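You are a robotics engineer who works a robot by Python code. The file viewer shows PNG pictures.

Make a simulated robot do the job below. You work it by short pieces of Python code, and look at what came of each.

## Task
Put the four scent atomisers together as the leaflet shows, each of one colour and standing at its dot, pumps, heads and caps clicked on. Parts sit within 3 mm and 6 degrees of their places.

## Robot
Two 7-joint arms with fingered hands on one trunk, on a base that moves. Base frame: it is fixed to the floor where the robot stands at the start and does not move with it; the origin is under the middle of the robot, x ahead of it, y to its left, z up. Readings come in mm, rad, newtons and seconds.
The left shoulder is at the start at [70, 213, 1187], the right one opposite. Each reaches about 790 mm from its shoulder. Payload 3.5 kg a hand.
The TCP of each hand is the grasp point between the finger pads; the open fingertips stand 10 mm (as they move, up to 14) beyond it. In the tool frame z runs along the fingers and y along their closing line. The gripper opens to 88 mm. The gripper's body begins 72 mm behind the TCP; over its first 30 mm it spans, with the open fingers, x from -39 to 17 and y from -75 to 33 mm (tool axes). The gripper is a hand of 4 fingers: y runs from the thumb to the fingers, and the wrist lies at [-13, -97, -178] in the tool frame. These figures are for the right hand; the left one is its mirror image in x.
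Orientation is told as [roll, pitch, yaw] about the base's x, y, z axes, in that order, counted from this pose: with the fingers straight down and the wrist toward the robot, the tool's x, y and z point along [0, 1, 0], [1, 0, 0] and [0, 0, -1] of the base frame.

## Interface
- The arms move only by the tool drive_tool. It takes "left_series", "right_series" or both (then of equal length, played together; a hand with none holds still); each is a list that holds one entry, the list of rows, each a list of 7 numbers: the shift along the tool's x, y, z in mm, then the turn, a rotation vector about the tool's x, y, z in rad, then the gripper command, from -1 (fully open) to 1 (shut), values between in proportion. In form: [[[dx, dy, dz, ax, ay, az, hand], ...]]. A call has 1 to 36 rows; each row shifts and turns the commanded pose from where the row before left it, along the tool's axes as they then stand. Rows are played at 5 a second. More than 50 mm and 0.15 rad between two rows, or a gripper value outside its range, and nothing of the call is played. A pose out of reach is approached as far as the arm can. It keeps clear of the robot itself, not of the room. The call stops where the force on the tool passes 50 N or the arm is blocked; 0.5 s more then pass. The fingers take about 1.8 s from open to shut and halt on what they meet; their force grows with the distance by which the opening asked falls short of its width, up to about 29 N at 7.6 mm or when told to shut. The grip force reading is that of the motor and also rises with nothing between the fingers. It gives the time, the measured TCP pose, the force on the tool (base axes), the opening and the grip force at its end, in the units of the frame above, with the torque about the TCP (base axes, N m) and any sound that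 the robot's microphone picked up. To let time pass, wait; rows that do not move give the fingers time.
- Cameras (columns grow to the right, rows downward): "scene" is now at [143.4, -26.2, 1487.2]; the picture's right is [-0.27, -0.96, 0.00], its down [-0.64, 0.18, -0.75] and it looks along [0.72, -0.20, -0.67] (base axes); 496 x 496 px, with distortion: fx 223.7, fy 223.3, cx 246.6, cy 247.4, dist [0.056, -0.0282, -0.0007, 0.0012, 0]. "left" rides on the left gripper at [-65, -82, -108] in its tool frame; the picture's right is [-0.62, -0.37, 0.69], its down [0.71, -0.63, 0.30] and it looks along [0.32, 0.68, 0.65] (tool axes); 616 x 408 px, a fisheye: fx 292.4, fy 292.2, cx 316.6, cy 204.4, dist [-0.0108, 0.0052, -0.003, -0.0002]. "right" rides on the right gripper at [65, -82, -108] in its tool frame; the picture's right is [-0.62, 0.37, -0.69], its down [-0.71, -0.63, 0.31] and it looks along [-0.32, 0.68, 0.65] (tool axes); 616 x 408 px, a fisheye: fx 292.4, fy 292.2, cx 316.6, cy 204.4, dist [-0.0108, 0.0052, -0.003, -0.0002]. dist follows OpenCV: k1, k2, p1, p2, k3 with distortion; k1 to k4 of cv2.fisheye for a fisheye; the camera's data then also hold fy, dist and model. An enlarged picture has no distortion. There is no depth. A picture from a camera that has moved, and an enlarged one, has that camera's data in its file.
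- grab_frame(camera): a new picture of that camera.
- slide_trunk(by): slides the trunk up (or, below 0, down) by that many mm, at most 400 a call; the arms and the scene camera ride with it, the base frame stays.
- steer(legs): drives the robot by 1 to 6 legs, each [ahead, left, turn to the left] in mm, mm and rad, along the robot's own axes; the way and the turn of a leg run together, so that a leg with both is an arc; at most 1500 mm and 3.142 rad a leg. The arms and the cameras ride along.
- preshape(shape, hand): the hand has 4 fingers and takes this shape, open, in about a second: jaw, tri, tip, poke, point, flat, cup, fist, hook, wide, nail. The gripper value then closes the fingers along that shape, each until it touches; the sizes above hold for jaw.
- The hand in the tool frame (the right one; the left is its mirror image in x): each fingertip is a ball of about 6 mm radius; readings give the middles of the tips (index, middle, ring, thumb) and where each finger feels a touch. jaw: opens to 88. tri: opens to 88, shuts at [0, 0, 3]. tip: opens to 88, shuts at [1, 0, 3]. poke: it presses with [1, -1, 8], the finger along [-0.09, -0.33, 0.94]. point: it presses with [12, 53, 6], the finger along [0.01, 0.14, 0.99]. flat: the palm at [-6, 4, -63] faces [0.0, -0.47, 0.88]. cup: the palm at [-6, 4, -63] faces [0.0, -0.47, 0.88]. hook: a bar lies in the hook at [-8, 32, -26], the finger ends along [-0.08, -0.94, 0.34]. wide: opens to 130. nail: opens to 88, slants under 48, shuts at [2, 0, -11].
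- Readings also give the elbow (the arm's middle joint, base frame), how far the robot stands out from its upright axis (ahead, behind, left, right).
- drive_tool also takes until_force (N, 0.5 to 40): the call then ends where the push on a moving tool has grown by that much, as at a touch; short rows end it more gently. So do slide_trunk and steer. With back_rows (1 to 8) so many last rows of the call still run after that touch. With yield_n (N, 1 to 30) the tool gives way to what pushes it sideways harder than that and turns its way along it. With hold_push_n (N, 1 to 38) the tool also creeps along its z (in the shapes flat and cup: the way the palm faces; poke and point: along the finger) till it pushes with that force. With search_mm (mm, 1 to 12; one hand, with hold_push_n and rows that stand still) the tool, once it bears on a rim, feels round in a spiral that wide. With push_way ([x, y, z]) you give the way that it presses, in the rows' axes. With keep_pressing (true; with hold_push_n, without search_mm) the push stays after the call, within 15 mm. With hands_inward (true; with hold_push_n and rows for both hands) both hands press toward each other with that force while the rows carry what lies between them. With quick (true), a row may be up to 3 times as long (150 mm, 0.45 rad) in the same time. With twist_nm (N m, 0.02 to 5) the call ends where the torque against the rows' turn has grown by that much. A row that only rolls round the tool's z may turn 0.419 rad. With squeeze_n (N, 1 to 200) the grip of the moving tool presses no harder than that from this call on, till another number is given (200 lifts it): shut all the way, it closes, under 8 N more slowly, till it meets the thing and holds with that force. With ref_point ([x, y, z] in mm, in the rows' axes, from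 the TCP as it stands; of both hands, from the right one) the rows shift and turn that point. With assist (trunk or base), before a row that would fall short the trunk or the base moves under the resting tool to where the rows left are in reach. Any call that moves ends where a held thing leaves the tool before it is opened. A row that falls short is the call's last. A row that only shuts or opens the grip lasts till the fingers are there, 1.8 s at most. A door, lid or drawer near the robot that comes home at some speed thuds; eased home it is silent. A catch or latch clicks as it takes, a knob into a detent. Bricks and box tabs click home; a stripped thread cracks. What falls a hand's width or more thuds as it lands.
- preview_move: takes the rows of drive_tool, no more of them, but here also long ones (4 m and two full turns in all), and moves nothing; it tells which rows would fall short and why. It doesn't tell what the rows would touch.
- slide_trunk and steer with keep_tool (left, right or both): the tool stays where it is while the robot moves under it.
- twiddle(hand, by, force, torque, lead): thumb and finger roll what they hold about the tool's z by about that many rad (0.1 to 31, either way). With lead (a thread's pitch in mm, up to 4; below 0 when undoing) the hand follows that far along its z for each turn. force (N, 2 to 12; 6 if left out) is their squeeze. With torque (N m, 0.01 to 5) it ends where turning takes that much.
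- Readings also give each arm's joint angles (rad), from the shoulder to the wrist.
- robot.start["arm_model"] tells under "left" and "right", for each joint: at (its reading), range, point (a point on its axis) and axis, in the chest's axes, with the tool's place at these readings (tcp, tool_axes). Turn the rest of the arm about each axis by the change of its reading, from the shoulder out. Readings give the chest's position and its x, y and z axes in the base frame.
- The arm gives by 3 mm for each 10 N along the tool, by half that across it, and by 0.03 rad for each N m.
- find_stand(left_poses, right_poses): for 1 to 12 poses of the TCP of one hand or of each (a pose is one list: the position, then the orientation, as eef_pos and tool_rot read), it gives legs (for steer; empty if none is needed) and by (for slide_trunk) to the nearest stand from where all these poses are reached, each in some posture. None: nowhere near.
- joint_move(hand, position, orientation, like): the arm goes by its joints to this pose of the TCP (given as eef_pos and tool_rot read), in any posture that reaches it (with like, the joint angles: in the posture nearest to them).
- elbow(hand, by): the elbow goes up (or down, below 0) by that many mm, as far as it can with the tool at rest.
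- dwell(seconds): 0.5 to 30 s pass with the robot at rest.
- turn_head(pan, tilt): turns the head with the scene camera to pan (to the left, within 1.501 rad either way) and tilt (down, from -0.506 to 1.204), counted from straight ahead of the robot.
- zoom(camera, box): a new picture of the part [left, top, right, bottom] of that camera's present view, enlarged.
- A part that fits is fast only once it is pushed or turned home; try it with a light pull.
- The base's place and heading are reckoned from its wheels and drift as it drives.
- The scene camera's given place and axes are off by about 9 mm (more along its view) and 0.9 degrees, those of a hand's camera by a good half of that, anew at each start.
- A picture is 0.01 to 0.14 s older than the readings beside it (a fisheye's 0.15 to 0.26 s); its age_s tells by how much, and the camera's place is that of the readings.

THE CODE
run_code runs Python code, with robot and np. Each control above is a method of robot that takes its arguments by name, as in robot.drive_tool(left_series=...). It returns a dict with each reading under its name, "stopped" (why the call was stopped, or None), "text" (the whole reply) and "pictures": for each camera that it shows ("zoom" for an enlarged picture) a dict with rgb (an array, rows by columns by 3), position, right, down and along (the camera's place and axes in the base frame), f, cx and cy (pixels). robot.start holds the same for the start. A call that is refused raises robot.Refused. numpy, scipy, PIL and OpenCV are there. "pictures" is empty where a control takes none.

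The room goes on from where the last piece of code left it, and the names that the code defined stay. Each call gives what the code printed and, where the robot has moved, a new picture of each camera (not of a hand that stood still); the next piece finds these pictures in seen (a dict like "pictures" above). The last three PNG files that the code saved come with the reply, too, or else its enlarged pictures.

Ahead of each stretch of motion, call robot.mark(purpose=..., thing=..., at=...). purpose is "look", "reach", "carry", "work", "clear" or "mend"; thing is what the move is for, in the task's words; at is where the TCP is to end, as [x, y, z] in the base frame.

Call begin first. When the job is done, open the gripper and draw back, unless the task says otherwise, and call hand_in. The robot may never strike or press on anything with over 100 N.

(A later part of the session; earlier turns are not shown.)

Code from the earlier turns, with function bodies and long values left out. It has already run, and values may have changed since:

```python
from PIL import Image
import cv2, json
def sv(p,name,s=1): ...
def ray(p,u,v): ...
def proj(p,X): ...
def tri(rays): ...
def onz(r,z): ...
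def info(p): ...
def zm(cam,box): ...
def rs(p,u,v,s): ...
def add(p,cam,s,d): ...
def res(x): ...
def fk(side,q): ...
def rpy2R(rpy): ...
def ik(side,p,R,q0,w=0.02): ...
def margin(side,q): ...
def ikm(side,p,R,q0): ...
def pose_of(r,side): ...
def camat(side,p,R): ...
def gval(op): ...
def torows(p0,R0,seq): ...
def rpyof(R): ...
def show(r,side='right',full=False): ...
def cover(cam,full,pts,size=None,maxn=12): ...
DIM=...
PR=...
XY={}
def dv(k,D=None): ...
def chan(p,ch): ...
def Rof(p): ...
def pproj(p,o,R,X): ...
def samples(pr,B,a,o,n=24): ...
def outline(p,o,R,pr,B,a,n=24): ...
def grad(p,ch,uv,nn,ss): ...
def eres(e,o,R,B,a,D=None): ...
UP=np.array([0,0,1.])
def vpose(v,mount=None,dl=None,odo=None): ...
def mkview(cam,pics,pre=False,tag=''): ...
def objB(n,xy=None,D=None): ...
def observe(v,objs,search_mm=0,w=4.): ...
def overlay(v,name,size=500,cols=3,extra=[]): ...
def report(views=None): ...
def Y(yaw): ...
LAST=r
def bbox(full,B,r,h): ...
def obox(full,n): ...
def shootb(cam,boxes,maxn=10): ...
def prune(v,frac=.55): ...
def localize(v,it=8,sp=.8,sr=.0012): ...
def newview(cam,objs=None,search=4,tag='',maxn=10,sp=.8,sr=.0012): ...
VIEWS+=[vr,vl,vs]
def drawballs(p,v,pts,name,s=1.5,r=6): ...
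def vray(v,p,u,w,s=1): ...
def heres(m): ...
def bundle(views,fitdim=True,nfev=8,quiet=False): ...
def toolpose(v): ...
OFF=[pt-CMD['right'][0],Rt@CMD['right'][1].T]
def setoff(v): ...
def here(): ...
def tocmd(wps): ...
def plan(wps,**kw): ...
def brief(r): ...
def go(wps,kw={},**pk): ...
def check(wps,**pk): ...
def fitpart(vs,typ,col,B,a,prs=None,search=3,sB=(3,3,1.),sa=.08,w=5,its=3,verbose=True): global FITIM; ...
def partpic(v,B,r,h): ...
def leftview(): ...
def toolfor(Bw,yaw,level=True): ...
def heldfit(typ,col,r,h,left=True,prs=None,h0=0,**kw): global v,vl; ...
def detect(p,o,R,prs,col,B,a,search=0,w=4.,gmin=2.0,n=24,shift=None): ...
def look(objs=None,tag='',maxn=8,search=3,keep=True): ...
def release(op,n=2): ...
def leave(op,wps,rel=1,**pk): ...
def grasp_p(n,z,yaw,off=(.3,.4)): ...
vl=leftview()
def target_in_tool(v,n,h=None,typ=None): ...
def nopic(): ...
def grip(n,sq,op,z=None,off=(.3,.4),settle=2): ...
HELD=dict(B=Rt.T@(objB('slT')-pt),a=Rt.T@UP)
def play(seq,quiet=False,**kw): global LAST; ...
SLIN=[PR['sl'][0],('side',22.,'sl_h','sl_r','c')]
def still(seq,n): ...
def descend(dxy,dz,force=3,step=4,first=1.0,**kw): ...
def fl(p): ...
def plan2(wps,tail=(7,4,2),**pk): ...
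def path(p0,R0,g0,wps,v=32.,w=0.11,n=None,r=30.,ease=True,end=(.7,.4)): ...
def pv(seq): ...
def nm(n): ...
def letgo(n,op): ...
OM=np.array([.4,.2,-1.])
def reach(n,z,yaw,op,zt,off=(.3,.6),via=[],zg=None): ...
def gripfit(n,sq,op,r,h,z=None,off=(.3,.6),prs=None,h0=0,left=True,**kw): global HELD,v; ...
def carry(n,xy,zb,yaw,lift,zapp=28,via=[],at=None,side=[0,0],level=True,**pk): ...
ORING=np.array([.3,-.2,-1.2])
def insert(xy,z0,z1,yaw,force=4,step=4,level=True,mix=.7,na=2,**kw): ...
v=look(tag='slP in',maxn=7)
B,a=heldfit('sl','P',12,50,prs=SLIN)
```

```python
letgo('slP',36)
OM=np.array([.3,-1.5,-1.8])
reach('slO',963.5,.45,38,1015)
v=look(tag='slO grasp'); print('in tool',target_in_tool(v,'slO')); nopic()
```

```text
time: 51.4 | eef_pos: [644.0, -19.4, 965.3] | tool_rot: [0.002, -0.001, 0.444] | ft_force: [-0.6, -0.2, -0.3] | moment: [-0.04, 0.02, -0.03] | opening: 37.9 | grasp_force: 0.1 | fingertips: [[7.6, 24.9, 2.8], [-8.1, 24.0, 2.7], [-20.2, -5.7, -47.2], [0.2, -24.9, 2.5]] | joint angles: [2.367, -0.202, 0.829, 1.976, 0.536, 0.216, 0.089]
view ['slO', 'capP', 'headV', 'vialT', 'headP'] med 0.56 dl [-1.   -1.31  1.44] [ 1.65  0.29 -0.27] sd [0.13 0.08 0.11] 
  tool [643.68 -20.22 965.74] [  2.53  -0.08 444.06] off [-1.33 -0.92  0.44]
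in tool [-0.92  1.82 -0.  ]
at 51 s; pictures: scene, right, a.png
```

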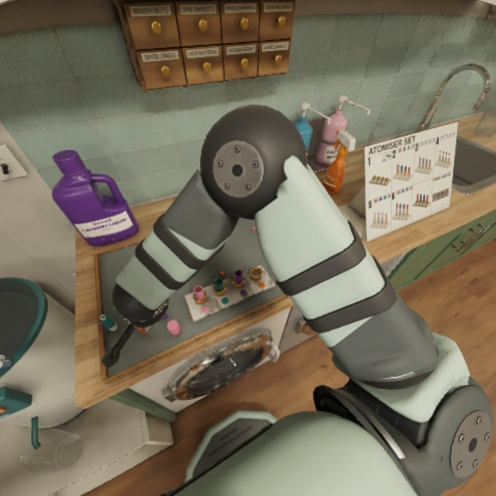

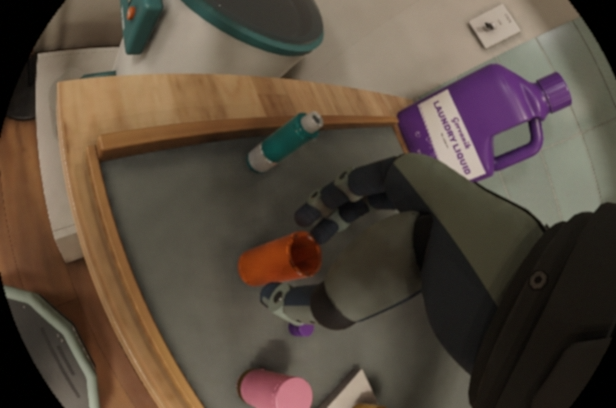

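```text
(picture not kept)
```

```python
OFF[0]=.5*OFF[0]+.5*np.array([0,-1.5,-.8])
B,a=gripfit('slO',8,31,12,50,z=964.5)
assert abs(HELD['B'][0])<4 and LAST['right_opening']>15
OM=ORING.copy()
carry('slO',XY['ringO'],953,.2,76,zapp=44,at=22)
v=look(tag='slO mouth',maxn=7); B,a=heldfit('sl','O',12,50); print('to ring',XY['ringO']-B[:2])
```

```text
time: 53.7 | eef_pos: [645.3, -19.1, 965.5] | tool_rot: [0.002, -0.001, 0.444] | ft_force: [0.6, -0.2, 0.6] | mean force: [0.32, 0.07, 0.45] | moment: [0.02, -0.02, -0.02] | opening: 17.9 | grasp_force: 7.1 | fingertips: [[7.5, 14.5, 4.3], [-7.7, 13.6, 3.1], [-21.1, -5.8, -52.3], [0.6, -15.4, 2.7]] | touch: [[5.0, 11.9, 2.9], [-6.6, 9.8, 3.6], -, [0.7, -11.1, 2.6]] | joint angles: [2.363, -0.201, 0.826, 1.974, 0.534, 0.22, 0.087]
view ['headV', 'vialT', 'headP'] med 0.40 dl [-0.32 -1.22 -0.16] [ 0.7  -0.75  1.38] sd [0.26 0.13 0.22] 
  tool [645.03 -20.64 963.19] [  2.67  -2.   444.02] off [-0.94 -1.05 -1.49]
fit slO B [645.82 -20.1  920.38] tilt mrad [23.67 12.8 ] sd [0.08 0.06 0.09] [2.94 2.11] med 0.38 n 173 inl 170
in tool [ 0.04  0.86 42.81] [ 4.06 28.87]
time: 57.8 | eef_pos: [647.8, -335.5, 998.2] | tool_rot: [-0.004, -0.032, 0.205] | ft_force: [0.5, 0.2, 0.0] | moment: [0.0, 0.01, -0.03] | opening: 19.3 | grasp_force: 5.3 | fingertips: [[7.1, 15.1, 3.3], [-7.7, 13.6, 3.1], [-20.7, -3.6, -55.3], [0.6, -15.4, 2.7]] | touch: [[4.5, 13.8, 3.8], [-6.4, 11.5, 3.5], -, [0.5, -11.0, 1.3]] | joint angles: [2.707, 0.798, 0.264, 2.363, 0.494, 0.288, -0.607]
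view ['dotV', 'dotO', 'dotT', 'ringV', 'ringO', 'ringT', 'dotP', 'ringP'] med 0.55 dl [ 0.22 -0.9   1.69] [-1.03 -0.82 -0.1 ] sd [0.42 0.27 0.22] 
  tool [ 648.54 -334.38  998.45] [ -1.87 -32.1  204.54] off [0.77 0.84 1.48]
fit slO B [ 651.44 -333.7   955.57] tilt mrad [-15.1  -22.16] sd [0.09 0.08 0.12] [3.55 2.68] med 0.38 n 145 inl 137
in tool [ 0.15  1.6  42.95] [-20.5  12.8]
to ring [-1.36 -1.09]
at 58 s; pictures: scene, right, a.png
```

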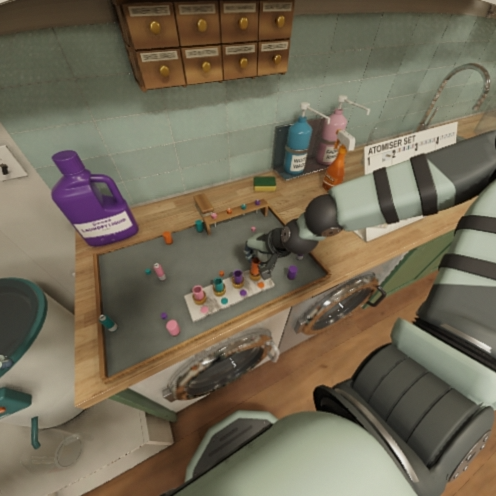

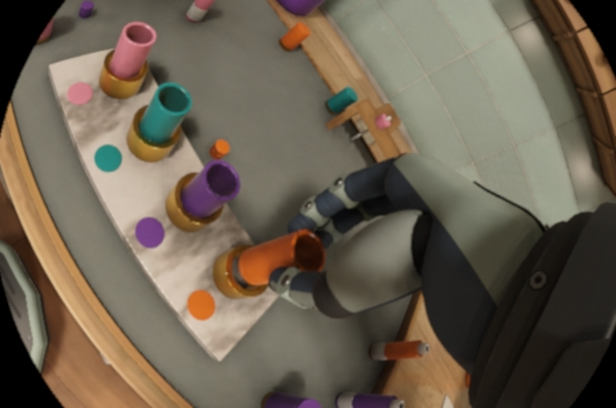

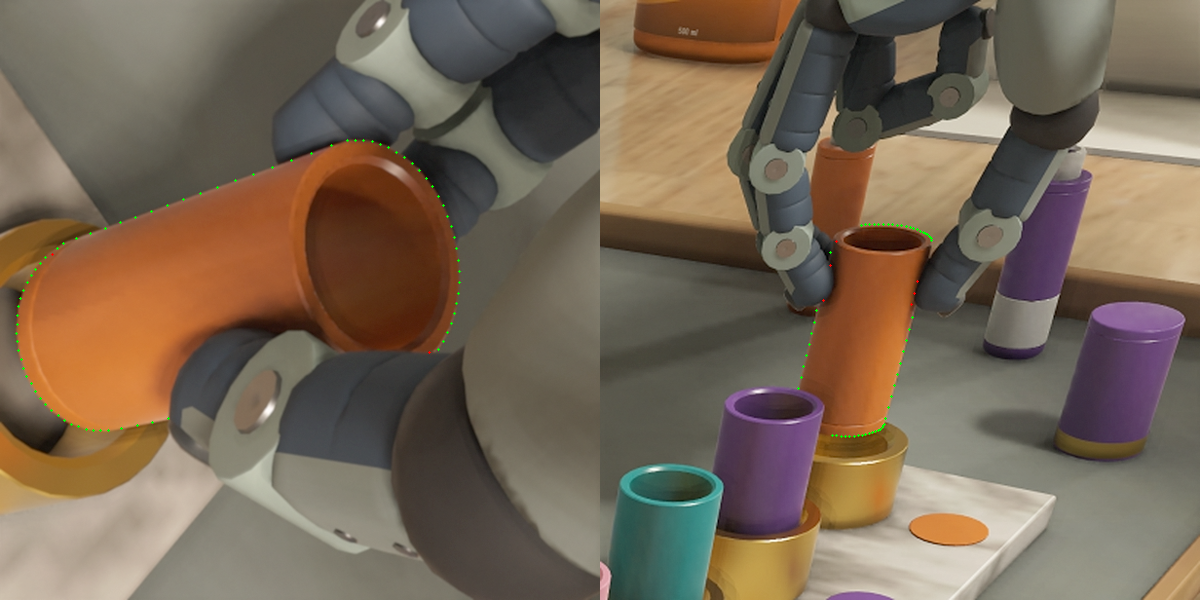

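```python
r=insert(XY['ringO'],953,926,.2,mix=.25)
v=look(tag='slO in',maxn=7); B,a=heldfit('sl','O',12,50,prs=SLIN) ; print('to ring',XY['ringO']-B[:2])
```

```text
time: 60.3 | eef_pos: [647.5, -335.0, 973.2] | tool_rot: [-0.02, -0.015, 0.195] | ft_force: [-0.4, 0.5, 0.5] | moment: [0.0, -0.03, -0.02] | opening: 19.3 | grasp_force: 7.0 | fingertips: [[8.2, 15.0, 3.5], [-7.7, 13.6, 3.1], [-20.7, -3.6, -55.3], [0.6, -15.4, 2.7]] | touch: [[5.6, 11.8, 3.0], [-5.5, 11.4, 2.8], -, [0.3, -10.8, 1.9]] | joint angles: [2.597, 0.784, 0.286, 2.349, 0.482, 0.363, -0.613] | stopped in row 9 (right hand): the force on the tool changed by as much as was asked; the commanded pose now lies on the row's line, as far along as the tool got
view ['dotV', 'dotO', 'dotT', 'ringV', 'ringO', 'ringT', 'dotP', 'ringP'] med 0.61 dl [ 0.32 -0.47 -0.95] [-0.06  0.24  0.34] sd [0.36 0.22 0.2 ] 
  tool [ 649.19 -334.59  972.  ] [-19.46 -15.77 195.74] off [ 2.    0.49 -1.2 ]
fit slO B [ 650.97 -334.68  930.3 ] tilt mrad [12.73 -4.21] sd [0.61 0.4  0.13] [15.58  9.97] med 0.32 n 86 inl 85
in tool [ 0.38  1.08 41.72] [-26.05  27.44]
to ring [-0.89 -0.11]
at 60 s; pictures: scene, right, a.png
```

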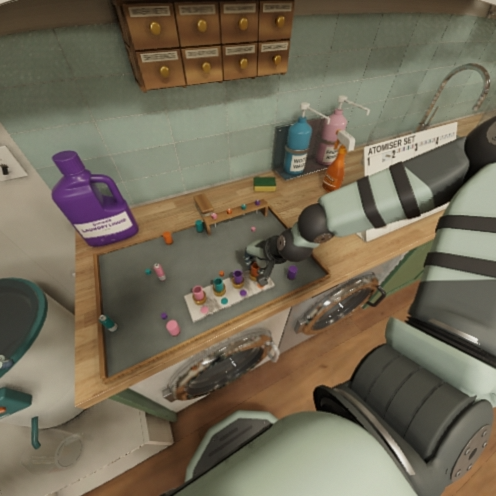

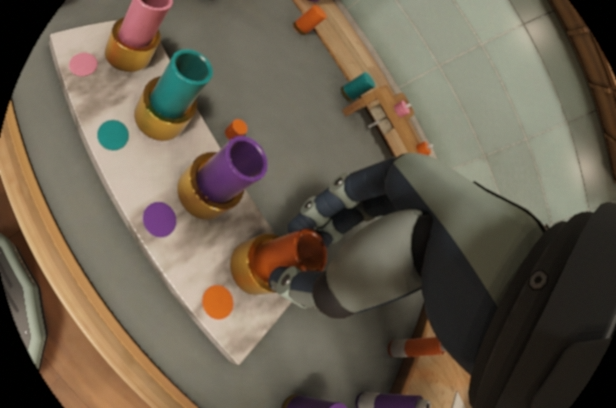

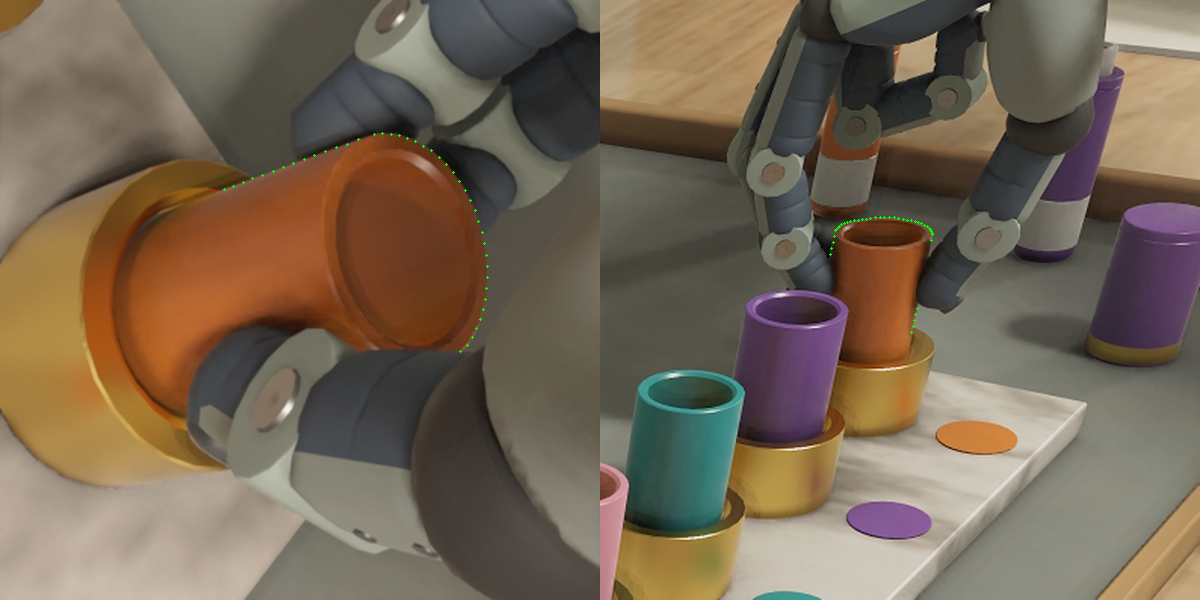

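```python
letgo('slO',34)
bundle(VIEWS[:9]+VIEWS[9::2],quiet=True); print({k:round(x,2) for k,x in DIM.items()})
OM=np.array([1.,1.,-.5]); VOFF=(-.4,2.7)
reach('vialV',978,0.,34,1018,off=VOFF)
v=look(tag='vialV grasp'); print('in tool',target_in_tool(v,'vialV')); nopic()
```

```text
{'mat': 919.95, 'sl_r': 11.9, 'sl_h': 49.58, 'sl_b': 0.0, 'vial_r': 9.07, 'vial_h': 56.63, 'vial_l': 20.14, 'neck_r': 5.17, 'neck_h': 64.6, 'cap_r': 11.89, 'cap_h': 39.47, 'cap_b': 5.58, 'head_r': 6.37, 'head_h': 11.51, 'head_b': 0.0, 'pump_r': 8.26, 'pump_h': 11.56, 'rack': 975.98, 'stem_r': 1.7, 'stem_h': 17.0, 'ring_r': 17.24, 'ring_h': 19.21, 'plate': 930.05, 'dot_r': 9.92, 'ring_t': 17.34}
time: 65.6 | eef_pos: [649.3, -492.5, 978.6] | tool_rot: [-0.003, 0.01, 0.008] | ft_force: [-0.2, 0.3, 0.7] | moment: [0.03, -0.01, 0.02] | opening: 34.1 | grasp_force: 0.0 | fingertips: [[8.0, 21.9, 3.1], [-8.5, 22.7, 3.8], [-21.7, -5.5, -47.4], [-0.4, -22.6, 1.7]] | joint angles: [2.784, 1.546, 0.466, 2.075, 1.089, 0.234, -1.117]
view ['capV', 'dotO', 'vialV', 'ringO', 'dotV', 'ringV', 'headO', 'headP', 'pumpT', 'pumpV', 'capO'] med 0.45 dl [ 1.97 -0.64  0.26] [-2.59 -0.11 -2.02] sd [0.05 0.08 0.08] 
  tool [ 650.73 -492.73  977.85] [-4.43  6.73  7.08] off [ 3.07  1.49 -0.65]
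in tool [-0.89  0.63 -0.  ]
at 66 s; pictures: scene, right, a.png
```

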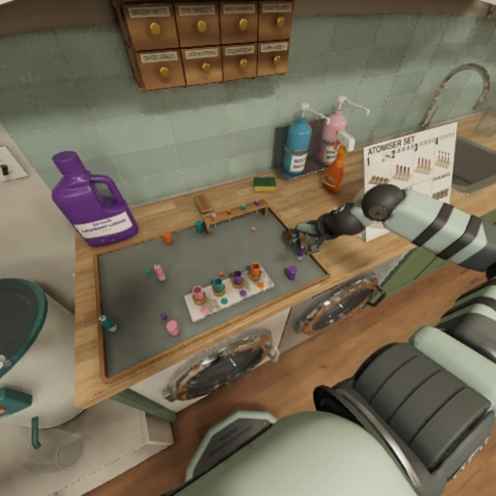

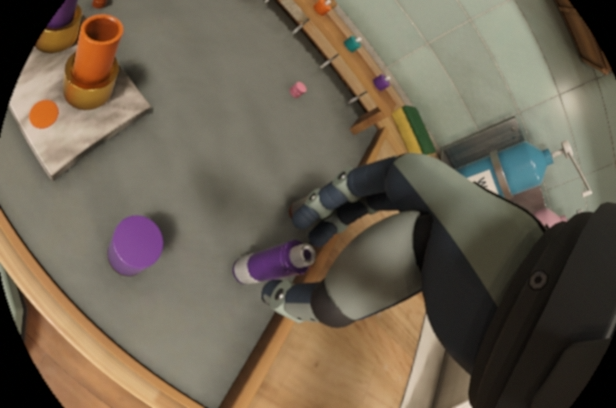

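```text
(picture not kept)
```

```python
OFF[0]=.7*OFF[0]+.3*np.array([1.5,1,-.8])
VPR=PR['vial']+[('side',5.,19.,'vial_r','W'),('near',0.7,None,'vial_r','c')]
B,a=gripfit('vialV',8,26,9.5,66,z=977.5,off=VOFF,prs=VPR)
```

```text
time: 67.4 | eef_pos: [646.3, -493.5, 977.9] | tool_rot: [-0.003, 0.008, 0.008] | ft_force: [-0.3, 0.2, 0.6] | mean force: [0.2, 0.28, 0.28] | moment: [-0.01, 0.0, -0.03] | opening: 12.6 | grasp_force: 6.6 | fingertips: [[6.8, 12.2, 3.3], [-6.5, 10.2, 3.6], [-21.1, -5.5, -51.1], [-0.3, -13.2, 1.8]] | touch: [[5.1, 7.9, 2.6], [-4.9, 6.5, 3.0], -, [0.0, -9.5, 1.4]] | joint angles: [2.789, 1.56, 0.471, 2.077, 1.103, 0.237, -1.124]
view ['capV', 'dotO', 'ringO', 'dotV', 'ringV', 'headO', 'headP', 'pumpT', 'pumpV', 'capO'] med 0.42 dl [-0.06  0.7  -0.48] [-1.99 -1.61 -1.12] sd [0.06 0.08 0.12] 
  tool [ 648.48 -492.69  977.3 ] [-4.27  6.77  6.9 ] off [ 2.42  1.89 -0.91]
fit vialV B [ 649.06 -493.1   920.5 ] tilt mrad [26.56  8.08] sd [0.09 0.1  0.12] [2.61 2.4 ] med 0.55 n 285 inl 252
in tool [-0.17  0.96 56.79] [ 3.62 19.85]
at 67 s; pictures: scene, right, a.png
```

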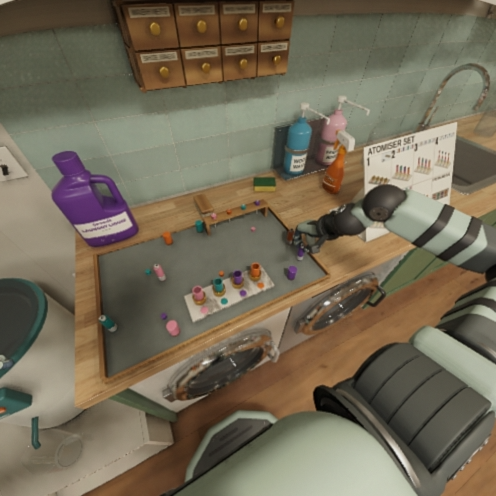

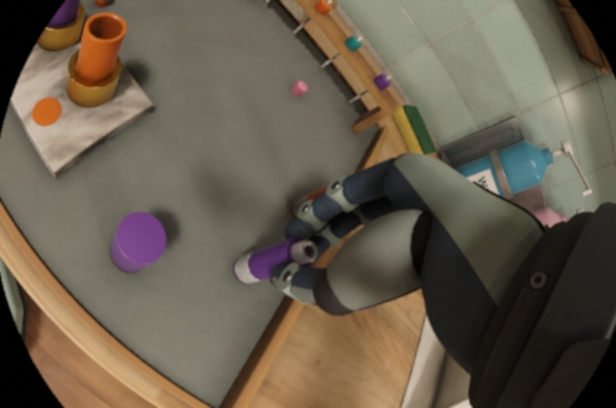

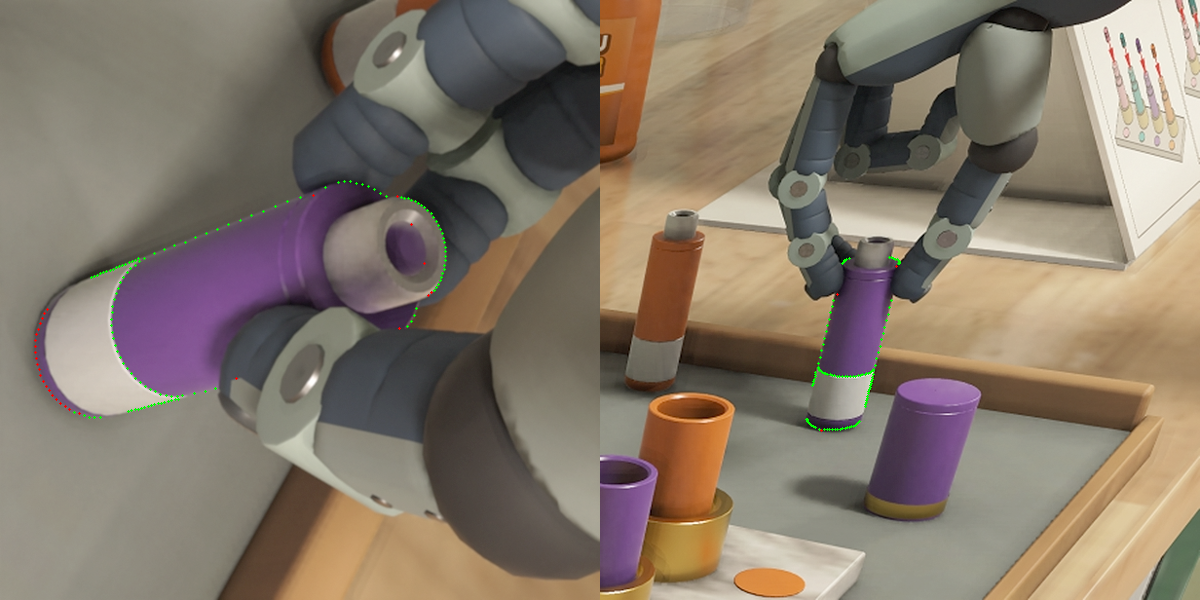

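```python
VPR=PR['vial']+[('side',5.,19.,'vial_r','W'),('near',0.2,None,'vial_r','c')]
def fitsleeve(c,search=1.5,hmin=22.,prs=None):
    """centre of the mouth of the placed sleeve"""
    B=np.r_[XY['ring'+c],DIM['plate']]; vs=[(w,partpic(w,B+UP*18,13,34)) for w in (v,vl)]
    im=FITIM.copy()
    B,a=fitpart(vs,'sl',c,B,UP,prs=prs or [('far','sl_h',None,'sl_r','c'),('side',hmin,'sl_h','sl_r','c')],search=search,sB=(.4,.4,.1),sa=.02,verbose=False)
    Image.fromarray(np.vstack([im,FITIM])).save('a.png'); T=B+a*DIM['sl_h']; print('sleeve top',T,'rel ring',T[:2]-XY['ring'+c],'tilt',a[:2]*1000); return T
OM=np.array([1.,.3,0.])
carry('vialV',XY['ringV'],983.5,.2,78,zapp=22,at=50)
v=look(tag='vialV mouth',maxn=7); B,a=heldfit('vial','V',9.5,66,prs=VPR); T=fitsleeve('V'); print('to target',T-B)
```

```text
time: 71.4 | eef_pos: [650.7, -276.6, 1039.3] | tool_rot: [0.007, -0.022, 0.197] | ft_force: [-0.1, 0.5, 0.4] | moment: [-0.03, -0.02, 0.02] | opening: 9.3 | grasp_force: 8.6 | fingertips: [[6.5, 10.1, 4.1], [-8.6, 10.0, 2.9], [-20.9, -4.2, -54.8], [0.3, -12.4, 3.3]] | touch: [[6.0, 8.2, 2.3], [-5.5, 6.7, 2.9], -, [-0.4, -9.0, 2.1]] | joint angles: [2.463, 0.852, 0.88, 2.361, 0.958, 0.218, -0.353]
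view ['dotT', 'dotV', 'dotP', 'ringT', 'ringV', 'ringP', 'dotO', 'ringO', 'headO', 'capP', 'headV', 'vialP'] med 0.34 dl [ 0.91  1.16 -0.88] [ 0.19 -0.63  0.41] sd [0.14 0.17 0.1 ] 
  tool [ 649.95 -276.36 1039.02] [ 10.23 -24.02 194.77] off [ 1.42  2.87 -1.24]
fit vialV B [ 651.89 -276.08  982.23] tilt mrad [-3.97  0.38] sd [0.09 0.08 0.11] [2.81 2.15] med 0.67 n 250 inl 224
in tool [-0.68  0.59 56.81] [11.36 20.2 ]
sleeve top [ 651.24 -279.03  979.61] rel ring [-0.34 -0.56] tilt [-2.35 -5.6 ]
to target [-0.65 -2.95 -2.62]
at 71 s; pictures: scene, right, a.png
```

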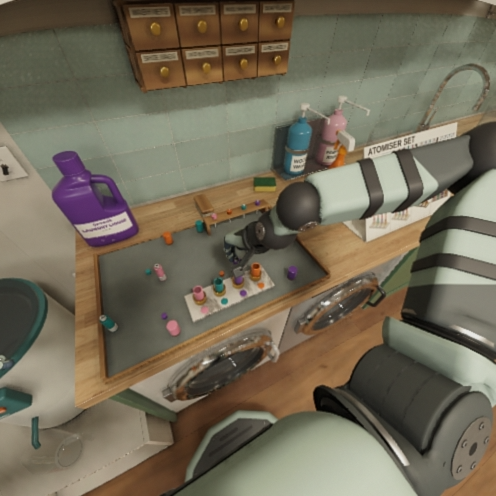

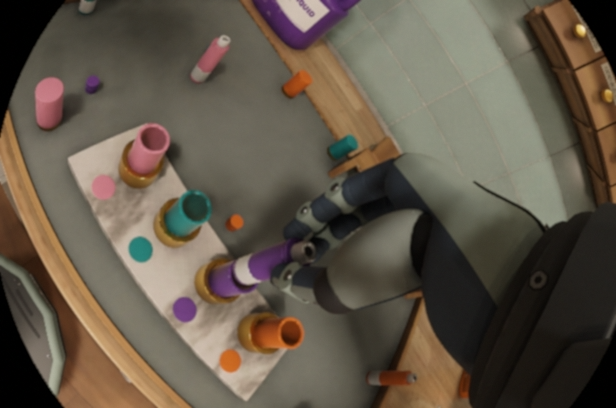

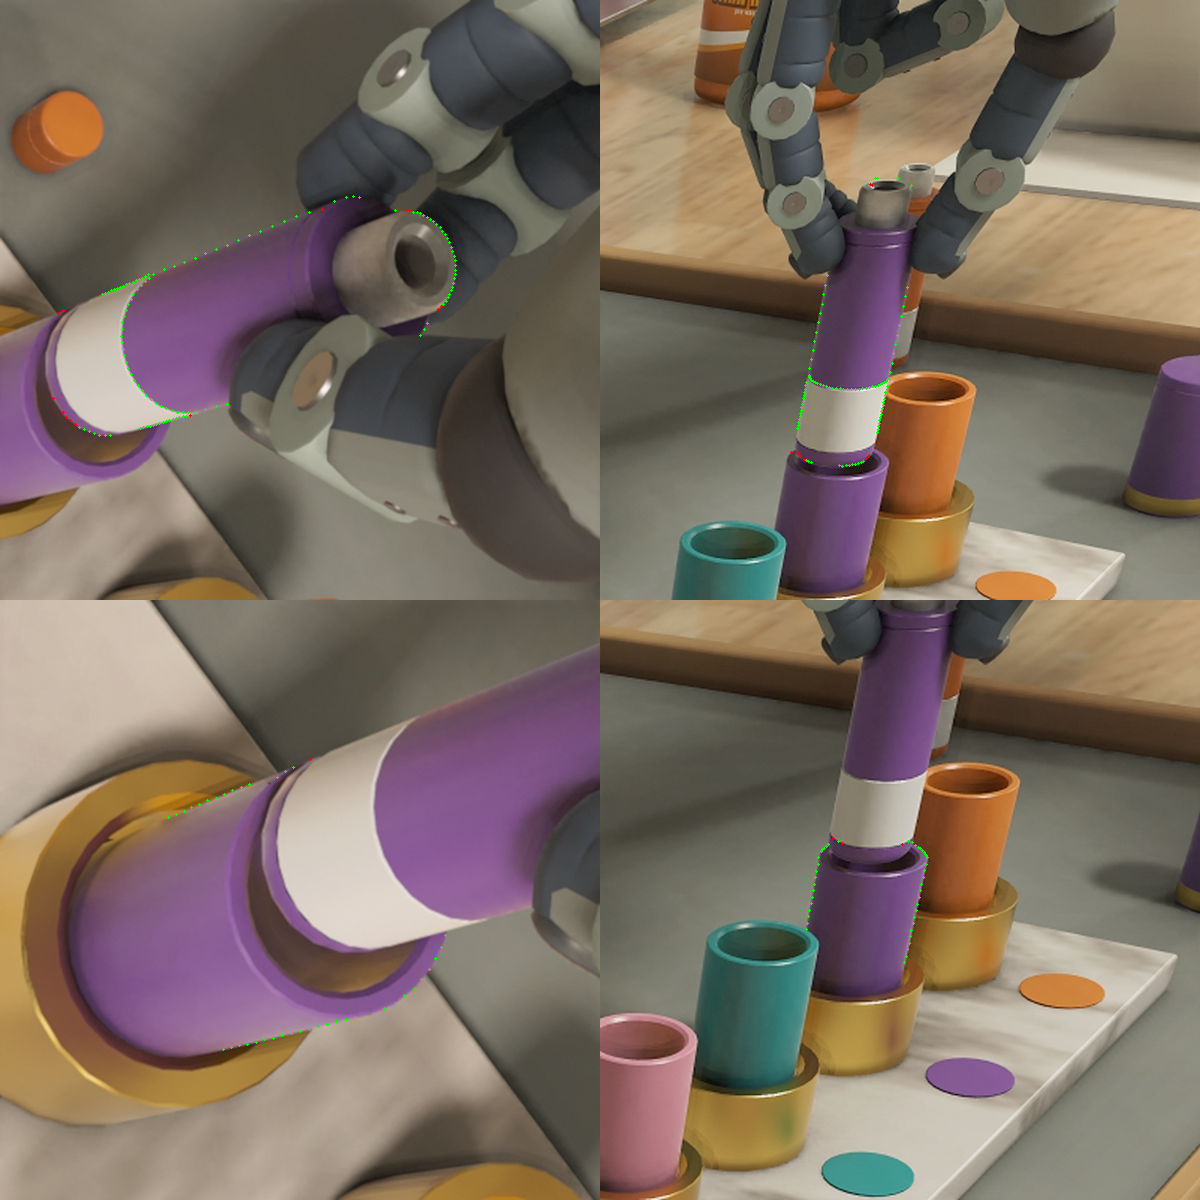

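```python
def align(T,zb,yaw,gain=.7,level=True,n=2,ns=1):
    p0,R0=here(); p1,R1=toolfor([T[0],T[1],zb],yaw,level)
    Bn=p0+R0@HELD['B']; d=np.array([T[0],T[1]])-Bn[:2]; p1[:2]-=(1-gain)*d
    return play(still(plan([(p1,R1,None)],n=n),ns))
align(T,981.5,.2,gain=.6)
v=look(tag='vialV mouth2',maxn=6,keep=False); B,a=heldfit('vial','V',9.5,66,prs=VPR); print('to target',T-B); nopic()
```

```text
time: 72.2 | eef_pos: [648.9, -279.3, 1039.0] | tool_rot: [0.01, -0.024, 0.205] | ft_force: [-0.4, -0.1, 0.5] | moment: [-0.01, 0.01, -0.01] | opening: 9.3 | grasp_force: 8.0 | fingertips: [[6.5, 10.1, 4.1], [-8.6, 10.0, 2.9], [-20.9, -4.2, -54.8], [0.3, -12.4, 3.3]] | touch: [[5.7, 8.0, 2.6], [-5.6, 7.2, 2.6], -, [-0.4, -8.9, 2.3]] | joint angles: [2.463, 0.866, 0.876, 2.363, 0.955, 0.218, -0.374]
view ['dotT', 'dotV', 'dotP', 'ringT', 'ringV', 'dotO', 'ringP', 'ringO', 'headO', 'capP', 'headV'] med 0.40 dl [-0.16  1.   -0.79] [ 0.63 -1.57  0.72] sd [0.23 0.18 0.12] 
  tool [ 649.82 -279.35 1037.88] [ 10.   -23.5  203.21] off [ 1.45  1.68 -1.65]
fit vialV B [ 651.72 -279.16  981.17] tilt mrad [-5.06  3.98] sd [0.09 0.07 0.11] [2.67 1.96] med 0.78 n 276 inl 244
in tool [-0.77  0.57 56.74] [14.92 19.35]
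to target [-0.48  0.13 -1.56]
at 72 s; pictures: scene, a.png
```

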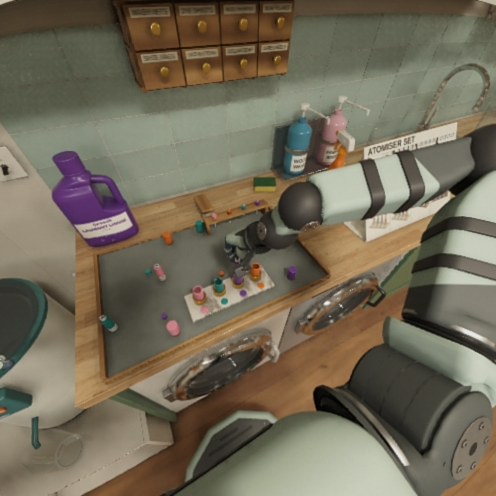

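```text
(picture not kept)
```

```python
r=descend([-.6,0.1],53,force=4,step=5,first=2)
v=look(tag='vialV in',maxn=6)
VIN=[('far','vial_h',None,'vial_r','c'),('side',50.,'vial_h','vial_r','c'),('far','neck_h',None,'neck_r','W'),('side',58.,'neck_h','neck_r','W')]
pt,Rt=toolpose(v); print('base by hand',pt+Rt@HELD['B'])
vl=leftview(); B=pt+Rt@HELD['B']
FITIM=np.hstack([cv2.resize(partpic(w,B+UP*35,16,35)['rgb'],(700,700),interpolation=cv2.INTER_CUBIC) for w in (v,vl)]); Image.fromarray(FITIM).save('a.png')
```

```text
time: 75.3 | eef_pos: [648.2, -279.8, 990.6] | tool_rot: [0.009, -0.021, 0.206] | ft_force: [1.0, -0.4, 1.3] | moment: [-0.01, 0.0, 0.01] | opening: 10.8 | grasp_force: 8.6 | fingertips: [[6.7, 10.2, 2.7], [-7.9, 8.3, 3.4], [-20.9, -4.2, -54.8], [-0.5, -14.5, 2.8]] | touch: [[5.3, 8.3, 2.6], [-6.1, 5.8, 4.5], -, [0.1, -9.5, 2.3]] | joint angles: [2.334, 0.853, 0.813, 2.365, 0.871, 0.379, -0.415] | stopped in row 12 (right hand): the force on the tool changed by as much as was asked; the commanded pose now lies on the row's line, as far along as the tool got
view ['dotT', 'dotV', 'dotP', 'ringT', 'ringV', 'dotO', 'ringO'] med 0.44 dl [-0.61  0.36 -0.64] [-2.63 -0.15  0.7 ] sd [0.42 0.27 0.19] 
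  tool [ 649.65 -279.75  990.57] [  7.11 -20.71 203.4 ] off [ 1.88  1.18 -0.03]
base by hand [ 651.43 -279.75  933.86]
at 75 s; pictures: scene, right, a.png
```

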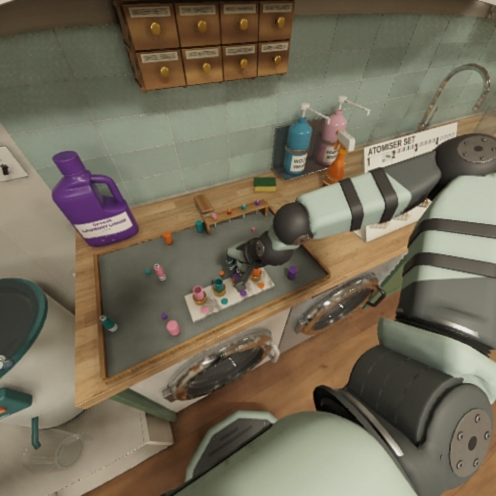

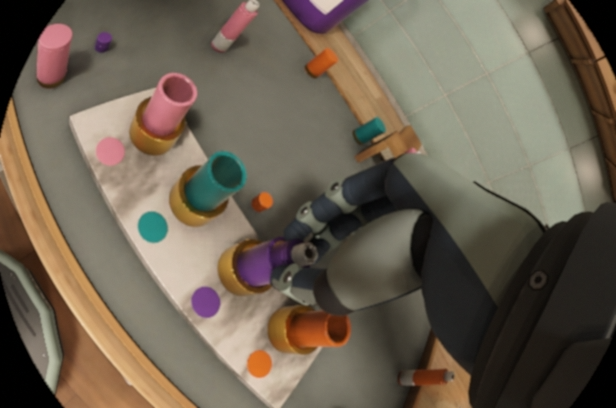

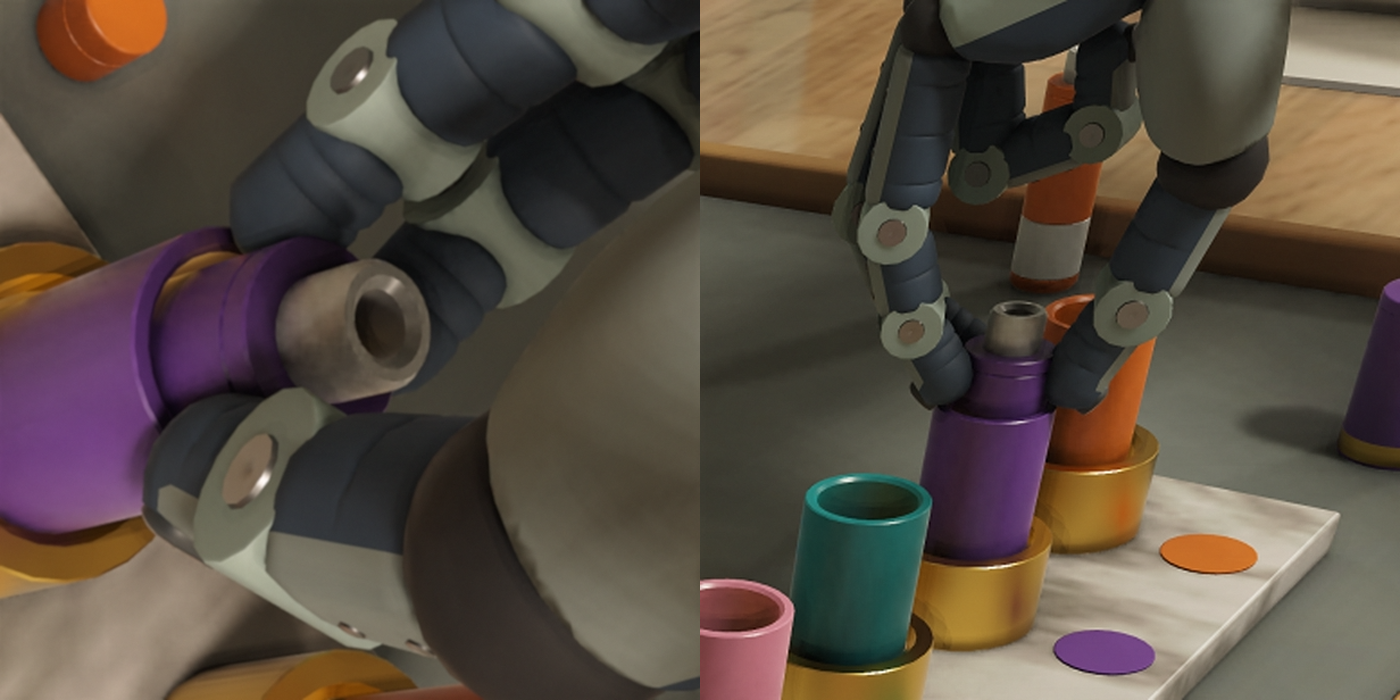

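```python
letgo('vialV',28)
def fitplaced(typ,c,prs,zb,r,h0,h,views=None,sz=1.5,search=1.5,xy=None,sa=.02,sxy=.6):
    B=np.r_[XY['ring'+c] if xy is None else xy,zb]; vs=[(w,partpic(w,B+UP*h0,r,h)) for w in (views or (v,vl))]
    return fitpart(vs,typ,c,B,UP,prs=prs,search=search,sB=(sxy,sxy,sz),sa=sa)
v=look(tag='vialV free',maxn=6,keep=False); vl=leftview()
B,a=fitplaced('vial','V',VIN,933.5,11,44,22); print('neck top',B+a*DIM['neck_h']); Image.fromarray(FITIM).save('b.png')
OM=np.array([2.4,1.5,-.8])
reach('vialO',977.5,0.,33,1025,off=(-.3,2.2))
v=look(tag='vialO grasp'); print('in tool',target_in_tool(v,'vialO'))
```

```text
view ['dotT', 'dotV', 'dotP', 'ringT', 'ringV', 'dotO', 'ringO'] med 0.47 dl [-0.5   0.14 -0.86] [-1.44  0.22  0.75] sd [0.42 0.27 0.19] 
  tool [ 649.37 -279.84  990.12] [  8.6  -20.24 203.2 ] off [ 1.59  1.09 -0.48]
fit vialV B [ 651.7  -278.47  932.96] tilt mrad [-2.15 -2.21] sd [0.41 0.38 0.09] [7.32 6.75] med 0.78 n 220 inl 163
neck top [ 651.56 -278.61  997.56]
time: 80.3 | eef_pos: [716.5, -505.1, 979.8] | tool_rot: [0.001, 0.001, 0.006] | ft_force: [0.0, -0.1, 1.1] | moment: [-0.03, 0.0, 0.02] | opening: 31.9 | grasp_force: 0.0 | fingertips: [[8.3, 22.9, 2.4], [-6.5, 21.9, 1.8], [-21.2, -5.7, -46.8], [-1.5, -23.7, 2.1]] | joint angles: [2.416, 1.264, 0.618, 1.81, 0.81, 0.103, -1.101]
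view ['vialO', 'headP', 'pumpT', 'pumpV'] med 0.51 dl [ 0.35  0.93 -0.2 ] [-0.43  0.47  1.16] sd [0.09 0.26 0.21] 
  tool [ 718.5  -503.42  979.14] [-0.52  0.65  4.85] off [1.8  1.62 0.84]
in tool [-0.43  2.8  -0.  ]
at 80 s; pictures: scene, right, b.png
```

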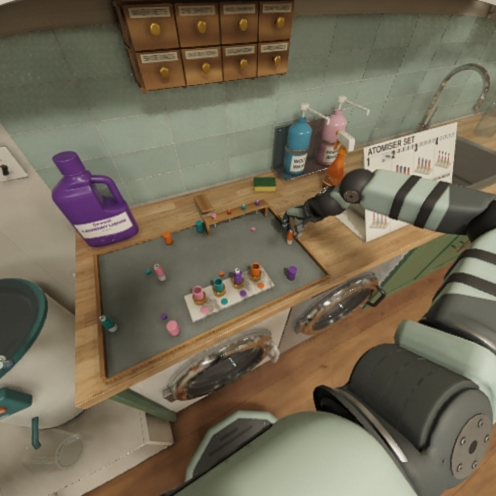

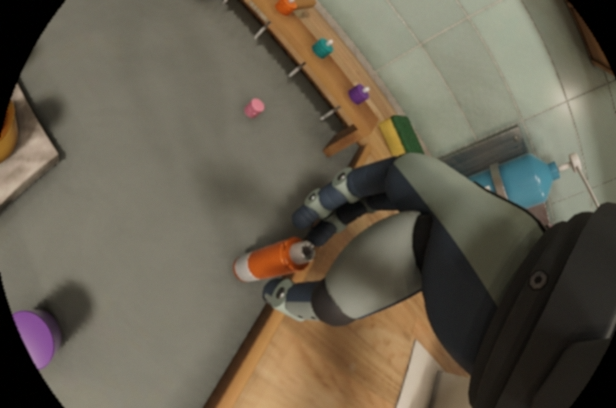

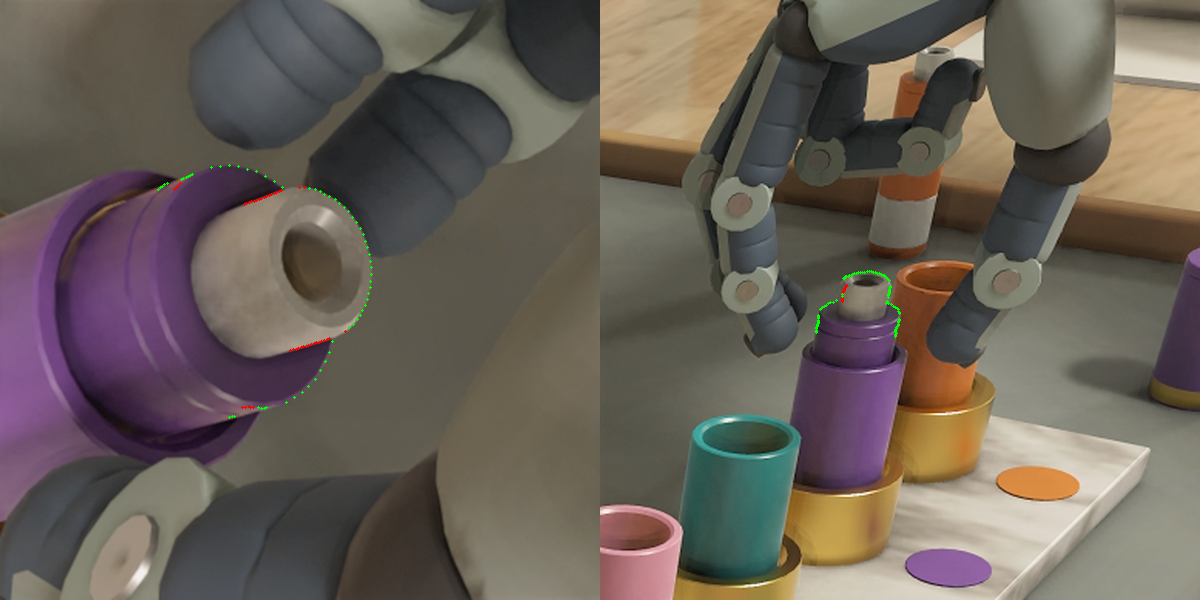

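```python
VOFF=(-.3,2.3)
B,a=gripfit('vialO',8,26,9.5,66,z=978.5,off=VOFF,prs=VPR)
assert abs(HELD['B'][0])<5 and LAST['right_opening']>6
OM=np.array([1.2,2.,-.5])
carry('vialO',XY['ringO'],983,.2,74,zapp=18,at=50)
v=look(tag='vialO mouth',maxn=7); B,a=heldfit('vial','O',9.5,66,prs=VPR); T=fitsleeve('O'); print('to target',T-B)
```

```text
time: 82.3 | eef_pos: [718.1, -503.0, 979.4] | tool_rot: [0.002, 0.001, 0.006] | ft_force: [0.6, 0.4, -0.3] | mean force: [0.17, -0.42, 0.23] | moment: [0.0, 0.02, -0.02] | opening: 13.0 | grasp_force: 6.3 | fingertips: [[6.8, 11.9, 4.5], [-8.3, 11.9, 2.9], [-21.0, -6.1, -49.7], [0.4, -11.5, 1.4]] | touch: [[4.4, 9.0, 2.5], [-6.0, 7.8, 2.8], -, [0.0, -7.9, 1.8]] | joint angles: [2.41, 1.26, 0.618, 1.805, 0.805, 0.101, -1.101]
view ['headP', 'pumpT', 'pumpV'] med 0.40 dl [ 0.24  0.08 -0.34] [ 0.16 -0.29  0.58] sd [0.28 0.57 0.65] 
  tool [ 719.39 -503.91  977.89] [0.27 1.44 4.53] off [2.19 1.26 0.23]
fit vialO B [ 719.91 -504.87  921.  ] tilt mrad [28.45 16.51] sd [0.09 0.09 0.14] [2.99 3.06] med 0.82 n 271 inl 233
in tool [-0.98  0.6  56.89] [16.65 27.09]
time: 85.6 | eef_pos: [646.8, -334.1, 1042.4] | tool_rot: [0.016, -0.029, 0.197] | ft_force: [0.2, 1.1, -0.4] | moment: [0.03, 0.01, 0.01] | opening: 12.5 | grasp_force: 7.6 | fingertips: [[7.1, 10.8, 3.0], [-8.3, 11.9, 2.9], [-20.5, -4.0, -54.6], [0.4, -11.5, 1.4]] | touch: [[5.0, 8.2, 2.4], [-5.5, 7.9, 1.7], -, [0.5, -8.4, 2.3]] | joint angles: [2.573, 1.094, 0.773, 2.344, 0.974, 0.164, -0.604]
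view ['dotV', 'dotO', 'dotT', 'ringV', 'ringO', 'ringT', 'dotP', 'ringP', 'headO', 'capP', 'headV', 'vialP', 'vialT'] med 0.39 dl [0.52 0.91 1.63] [-0.71  0.17  1.6 ] sd [0.14 0.11 0.13] 
  tool [ 648.02 -335.3  1041.97] [ 14.86 -31.48 196.42] off [1.   1.59 1.6 ]
fit vialO B [ 649.29 -335.79  985.23] tilt mrad [29.06 -1.34] sd [0.1  0.08 0.09] [2.8  2.05] med 0.84 n 304 inl 279
in tool [-1.57 -0.64 56.73] [ 7.84 59.69]
sleeve top [ 650.91 -334.44  979.6 ] rel ring [0.58 0.06] tilt [ 8.18 -0.42]
to target [ 1.62  1.35 -5.63]
at 86 s; pictures: scene, right, a.png
```

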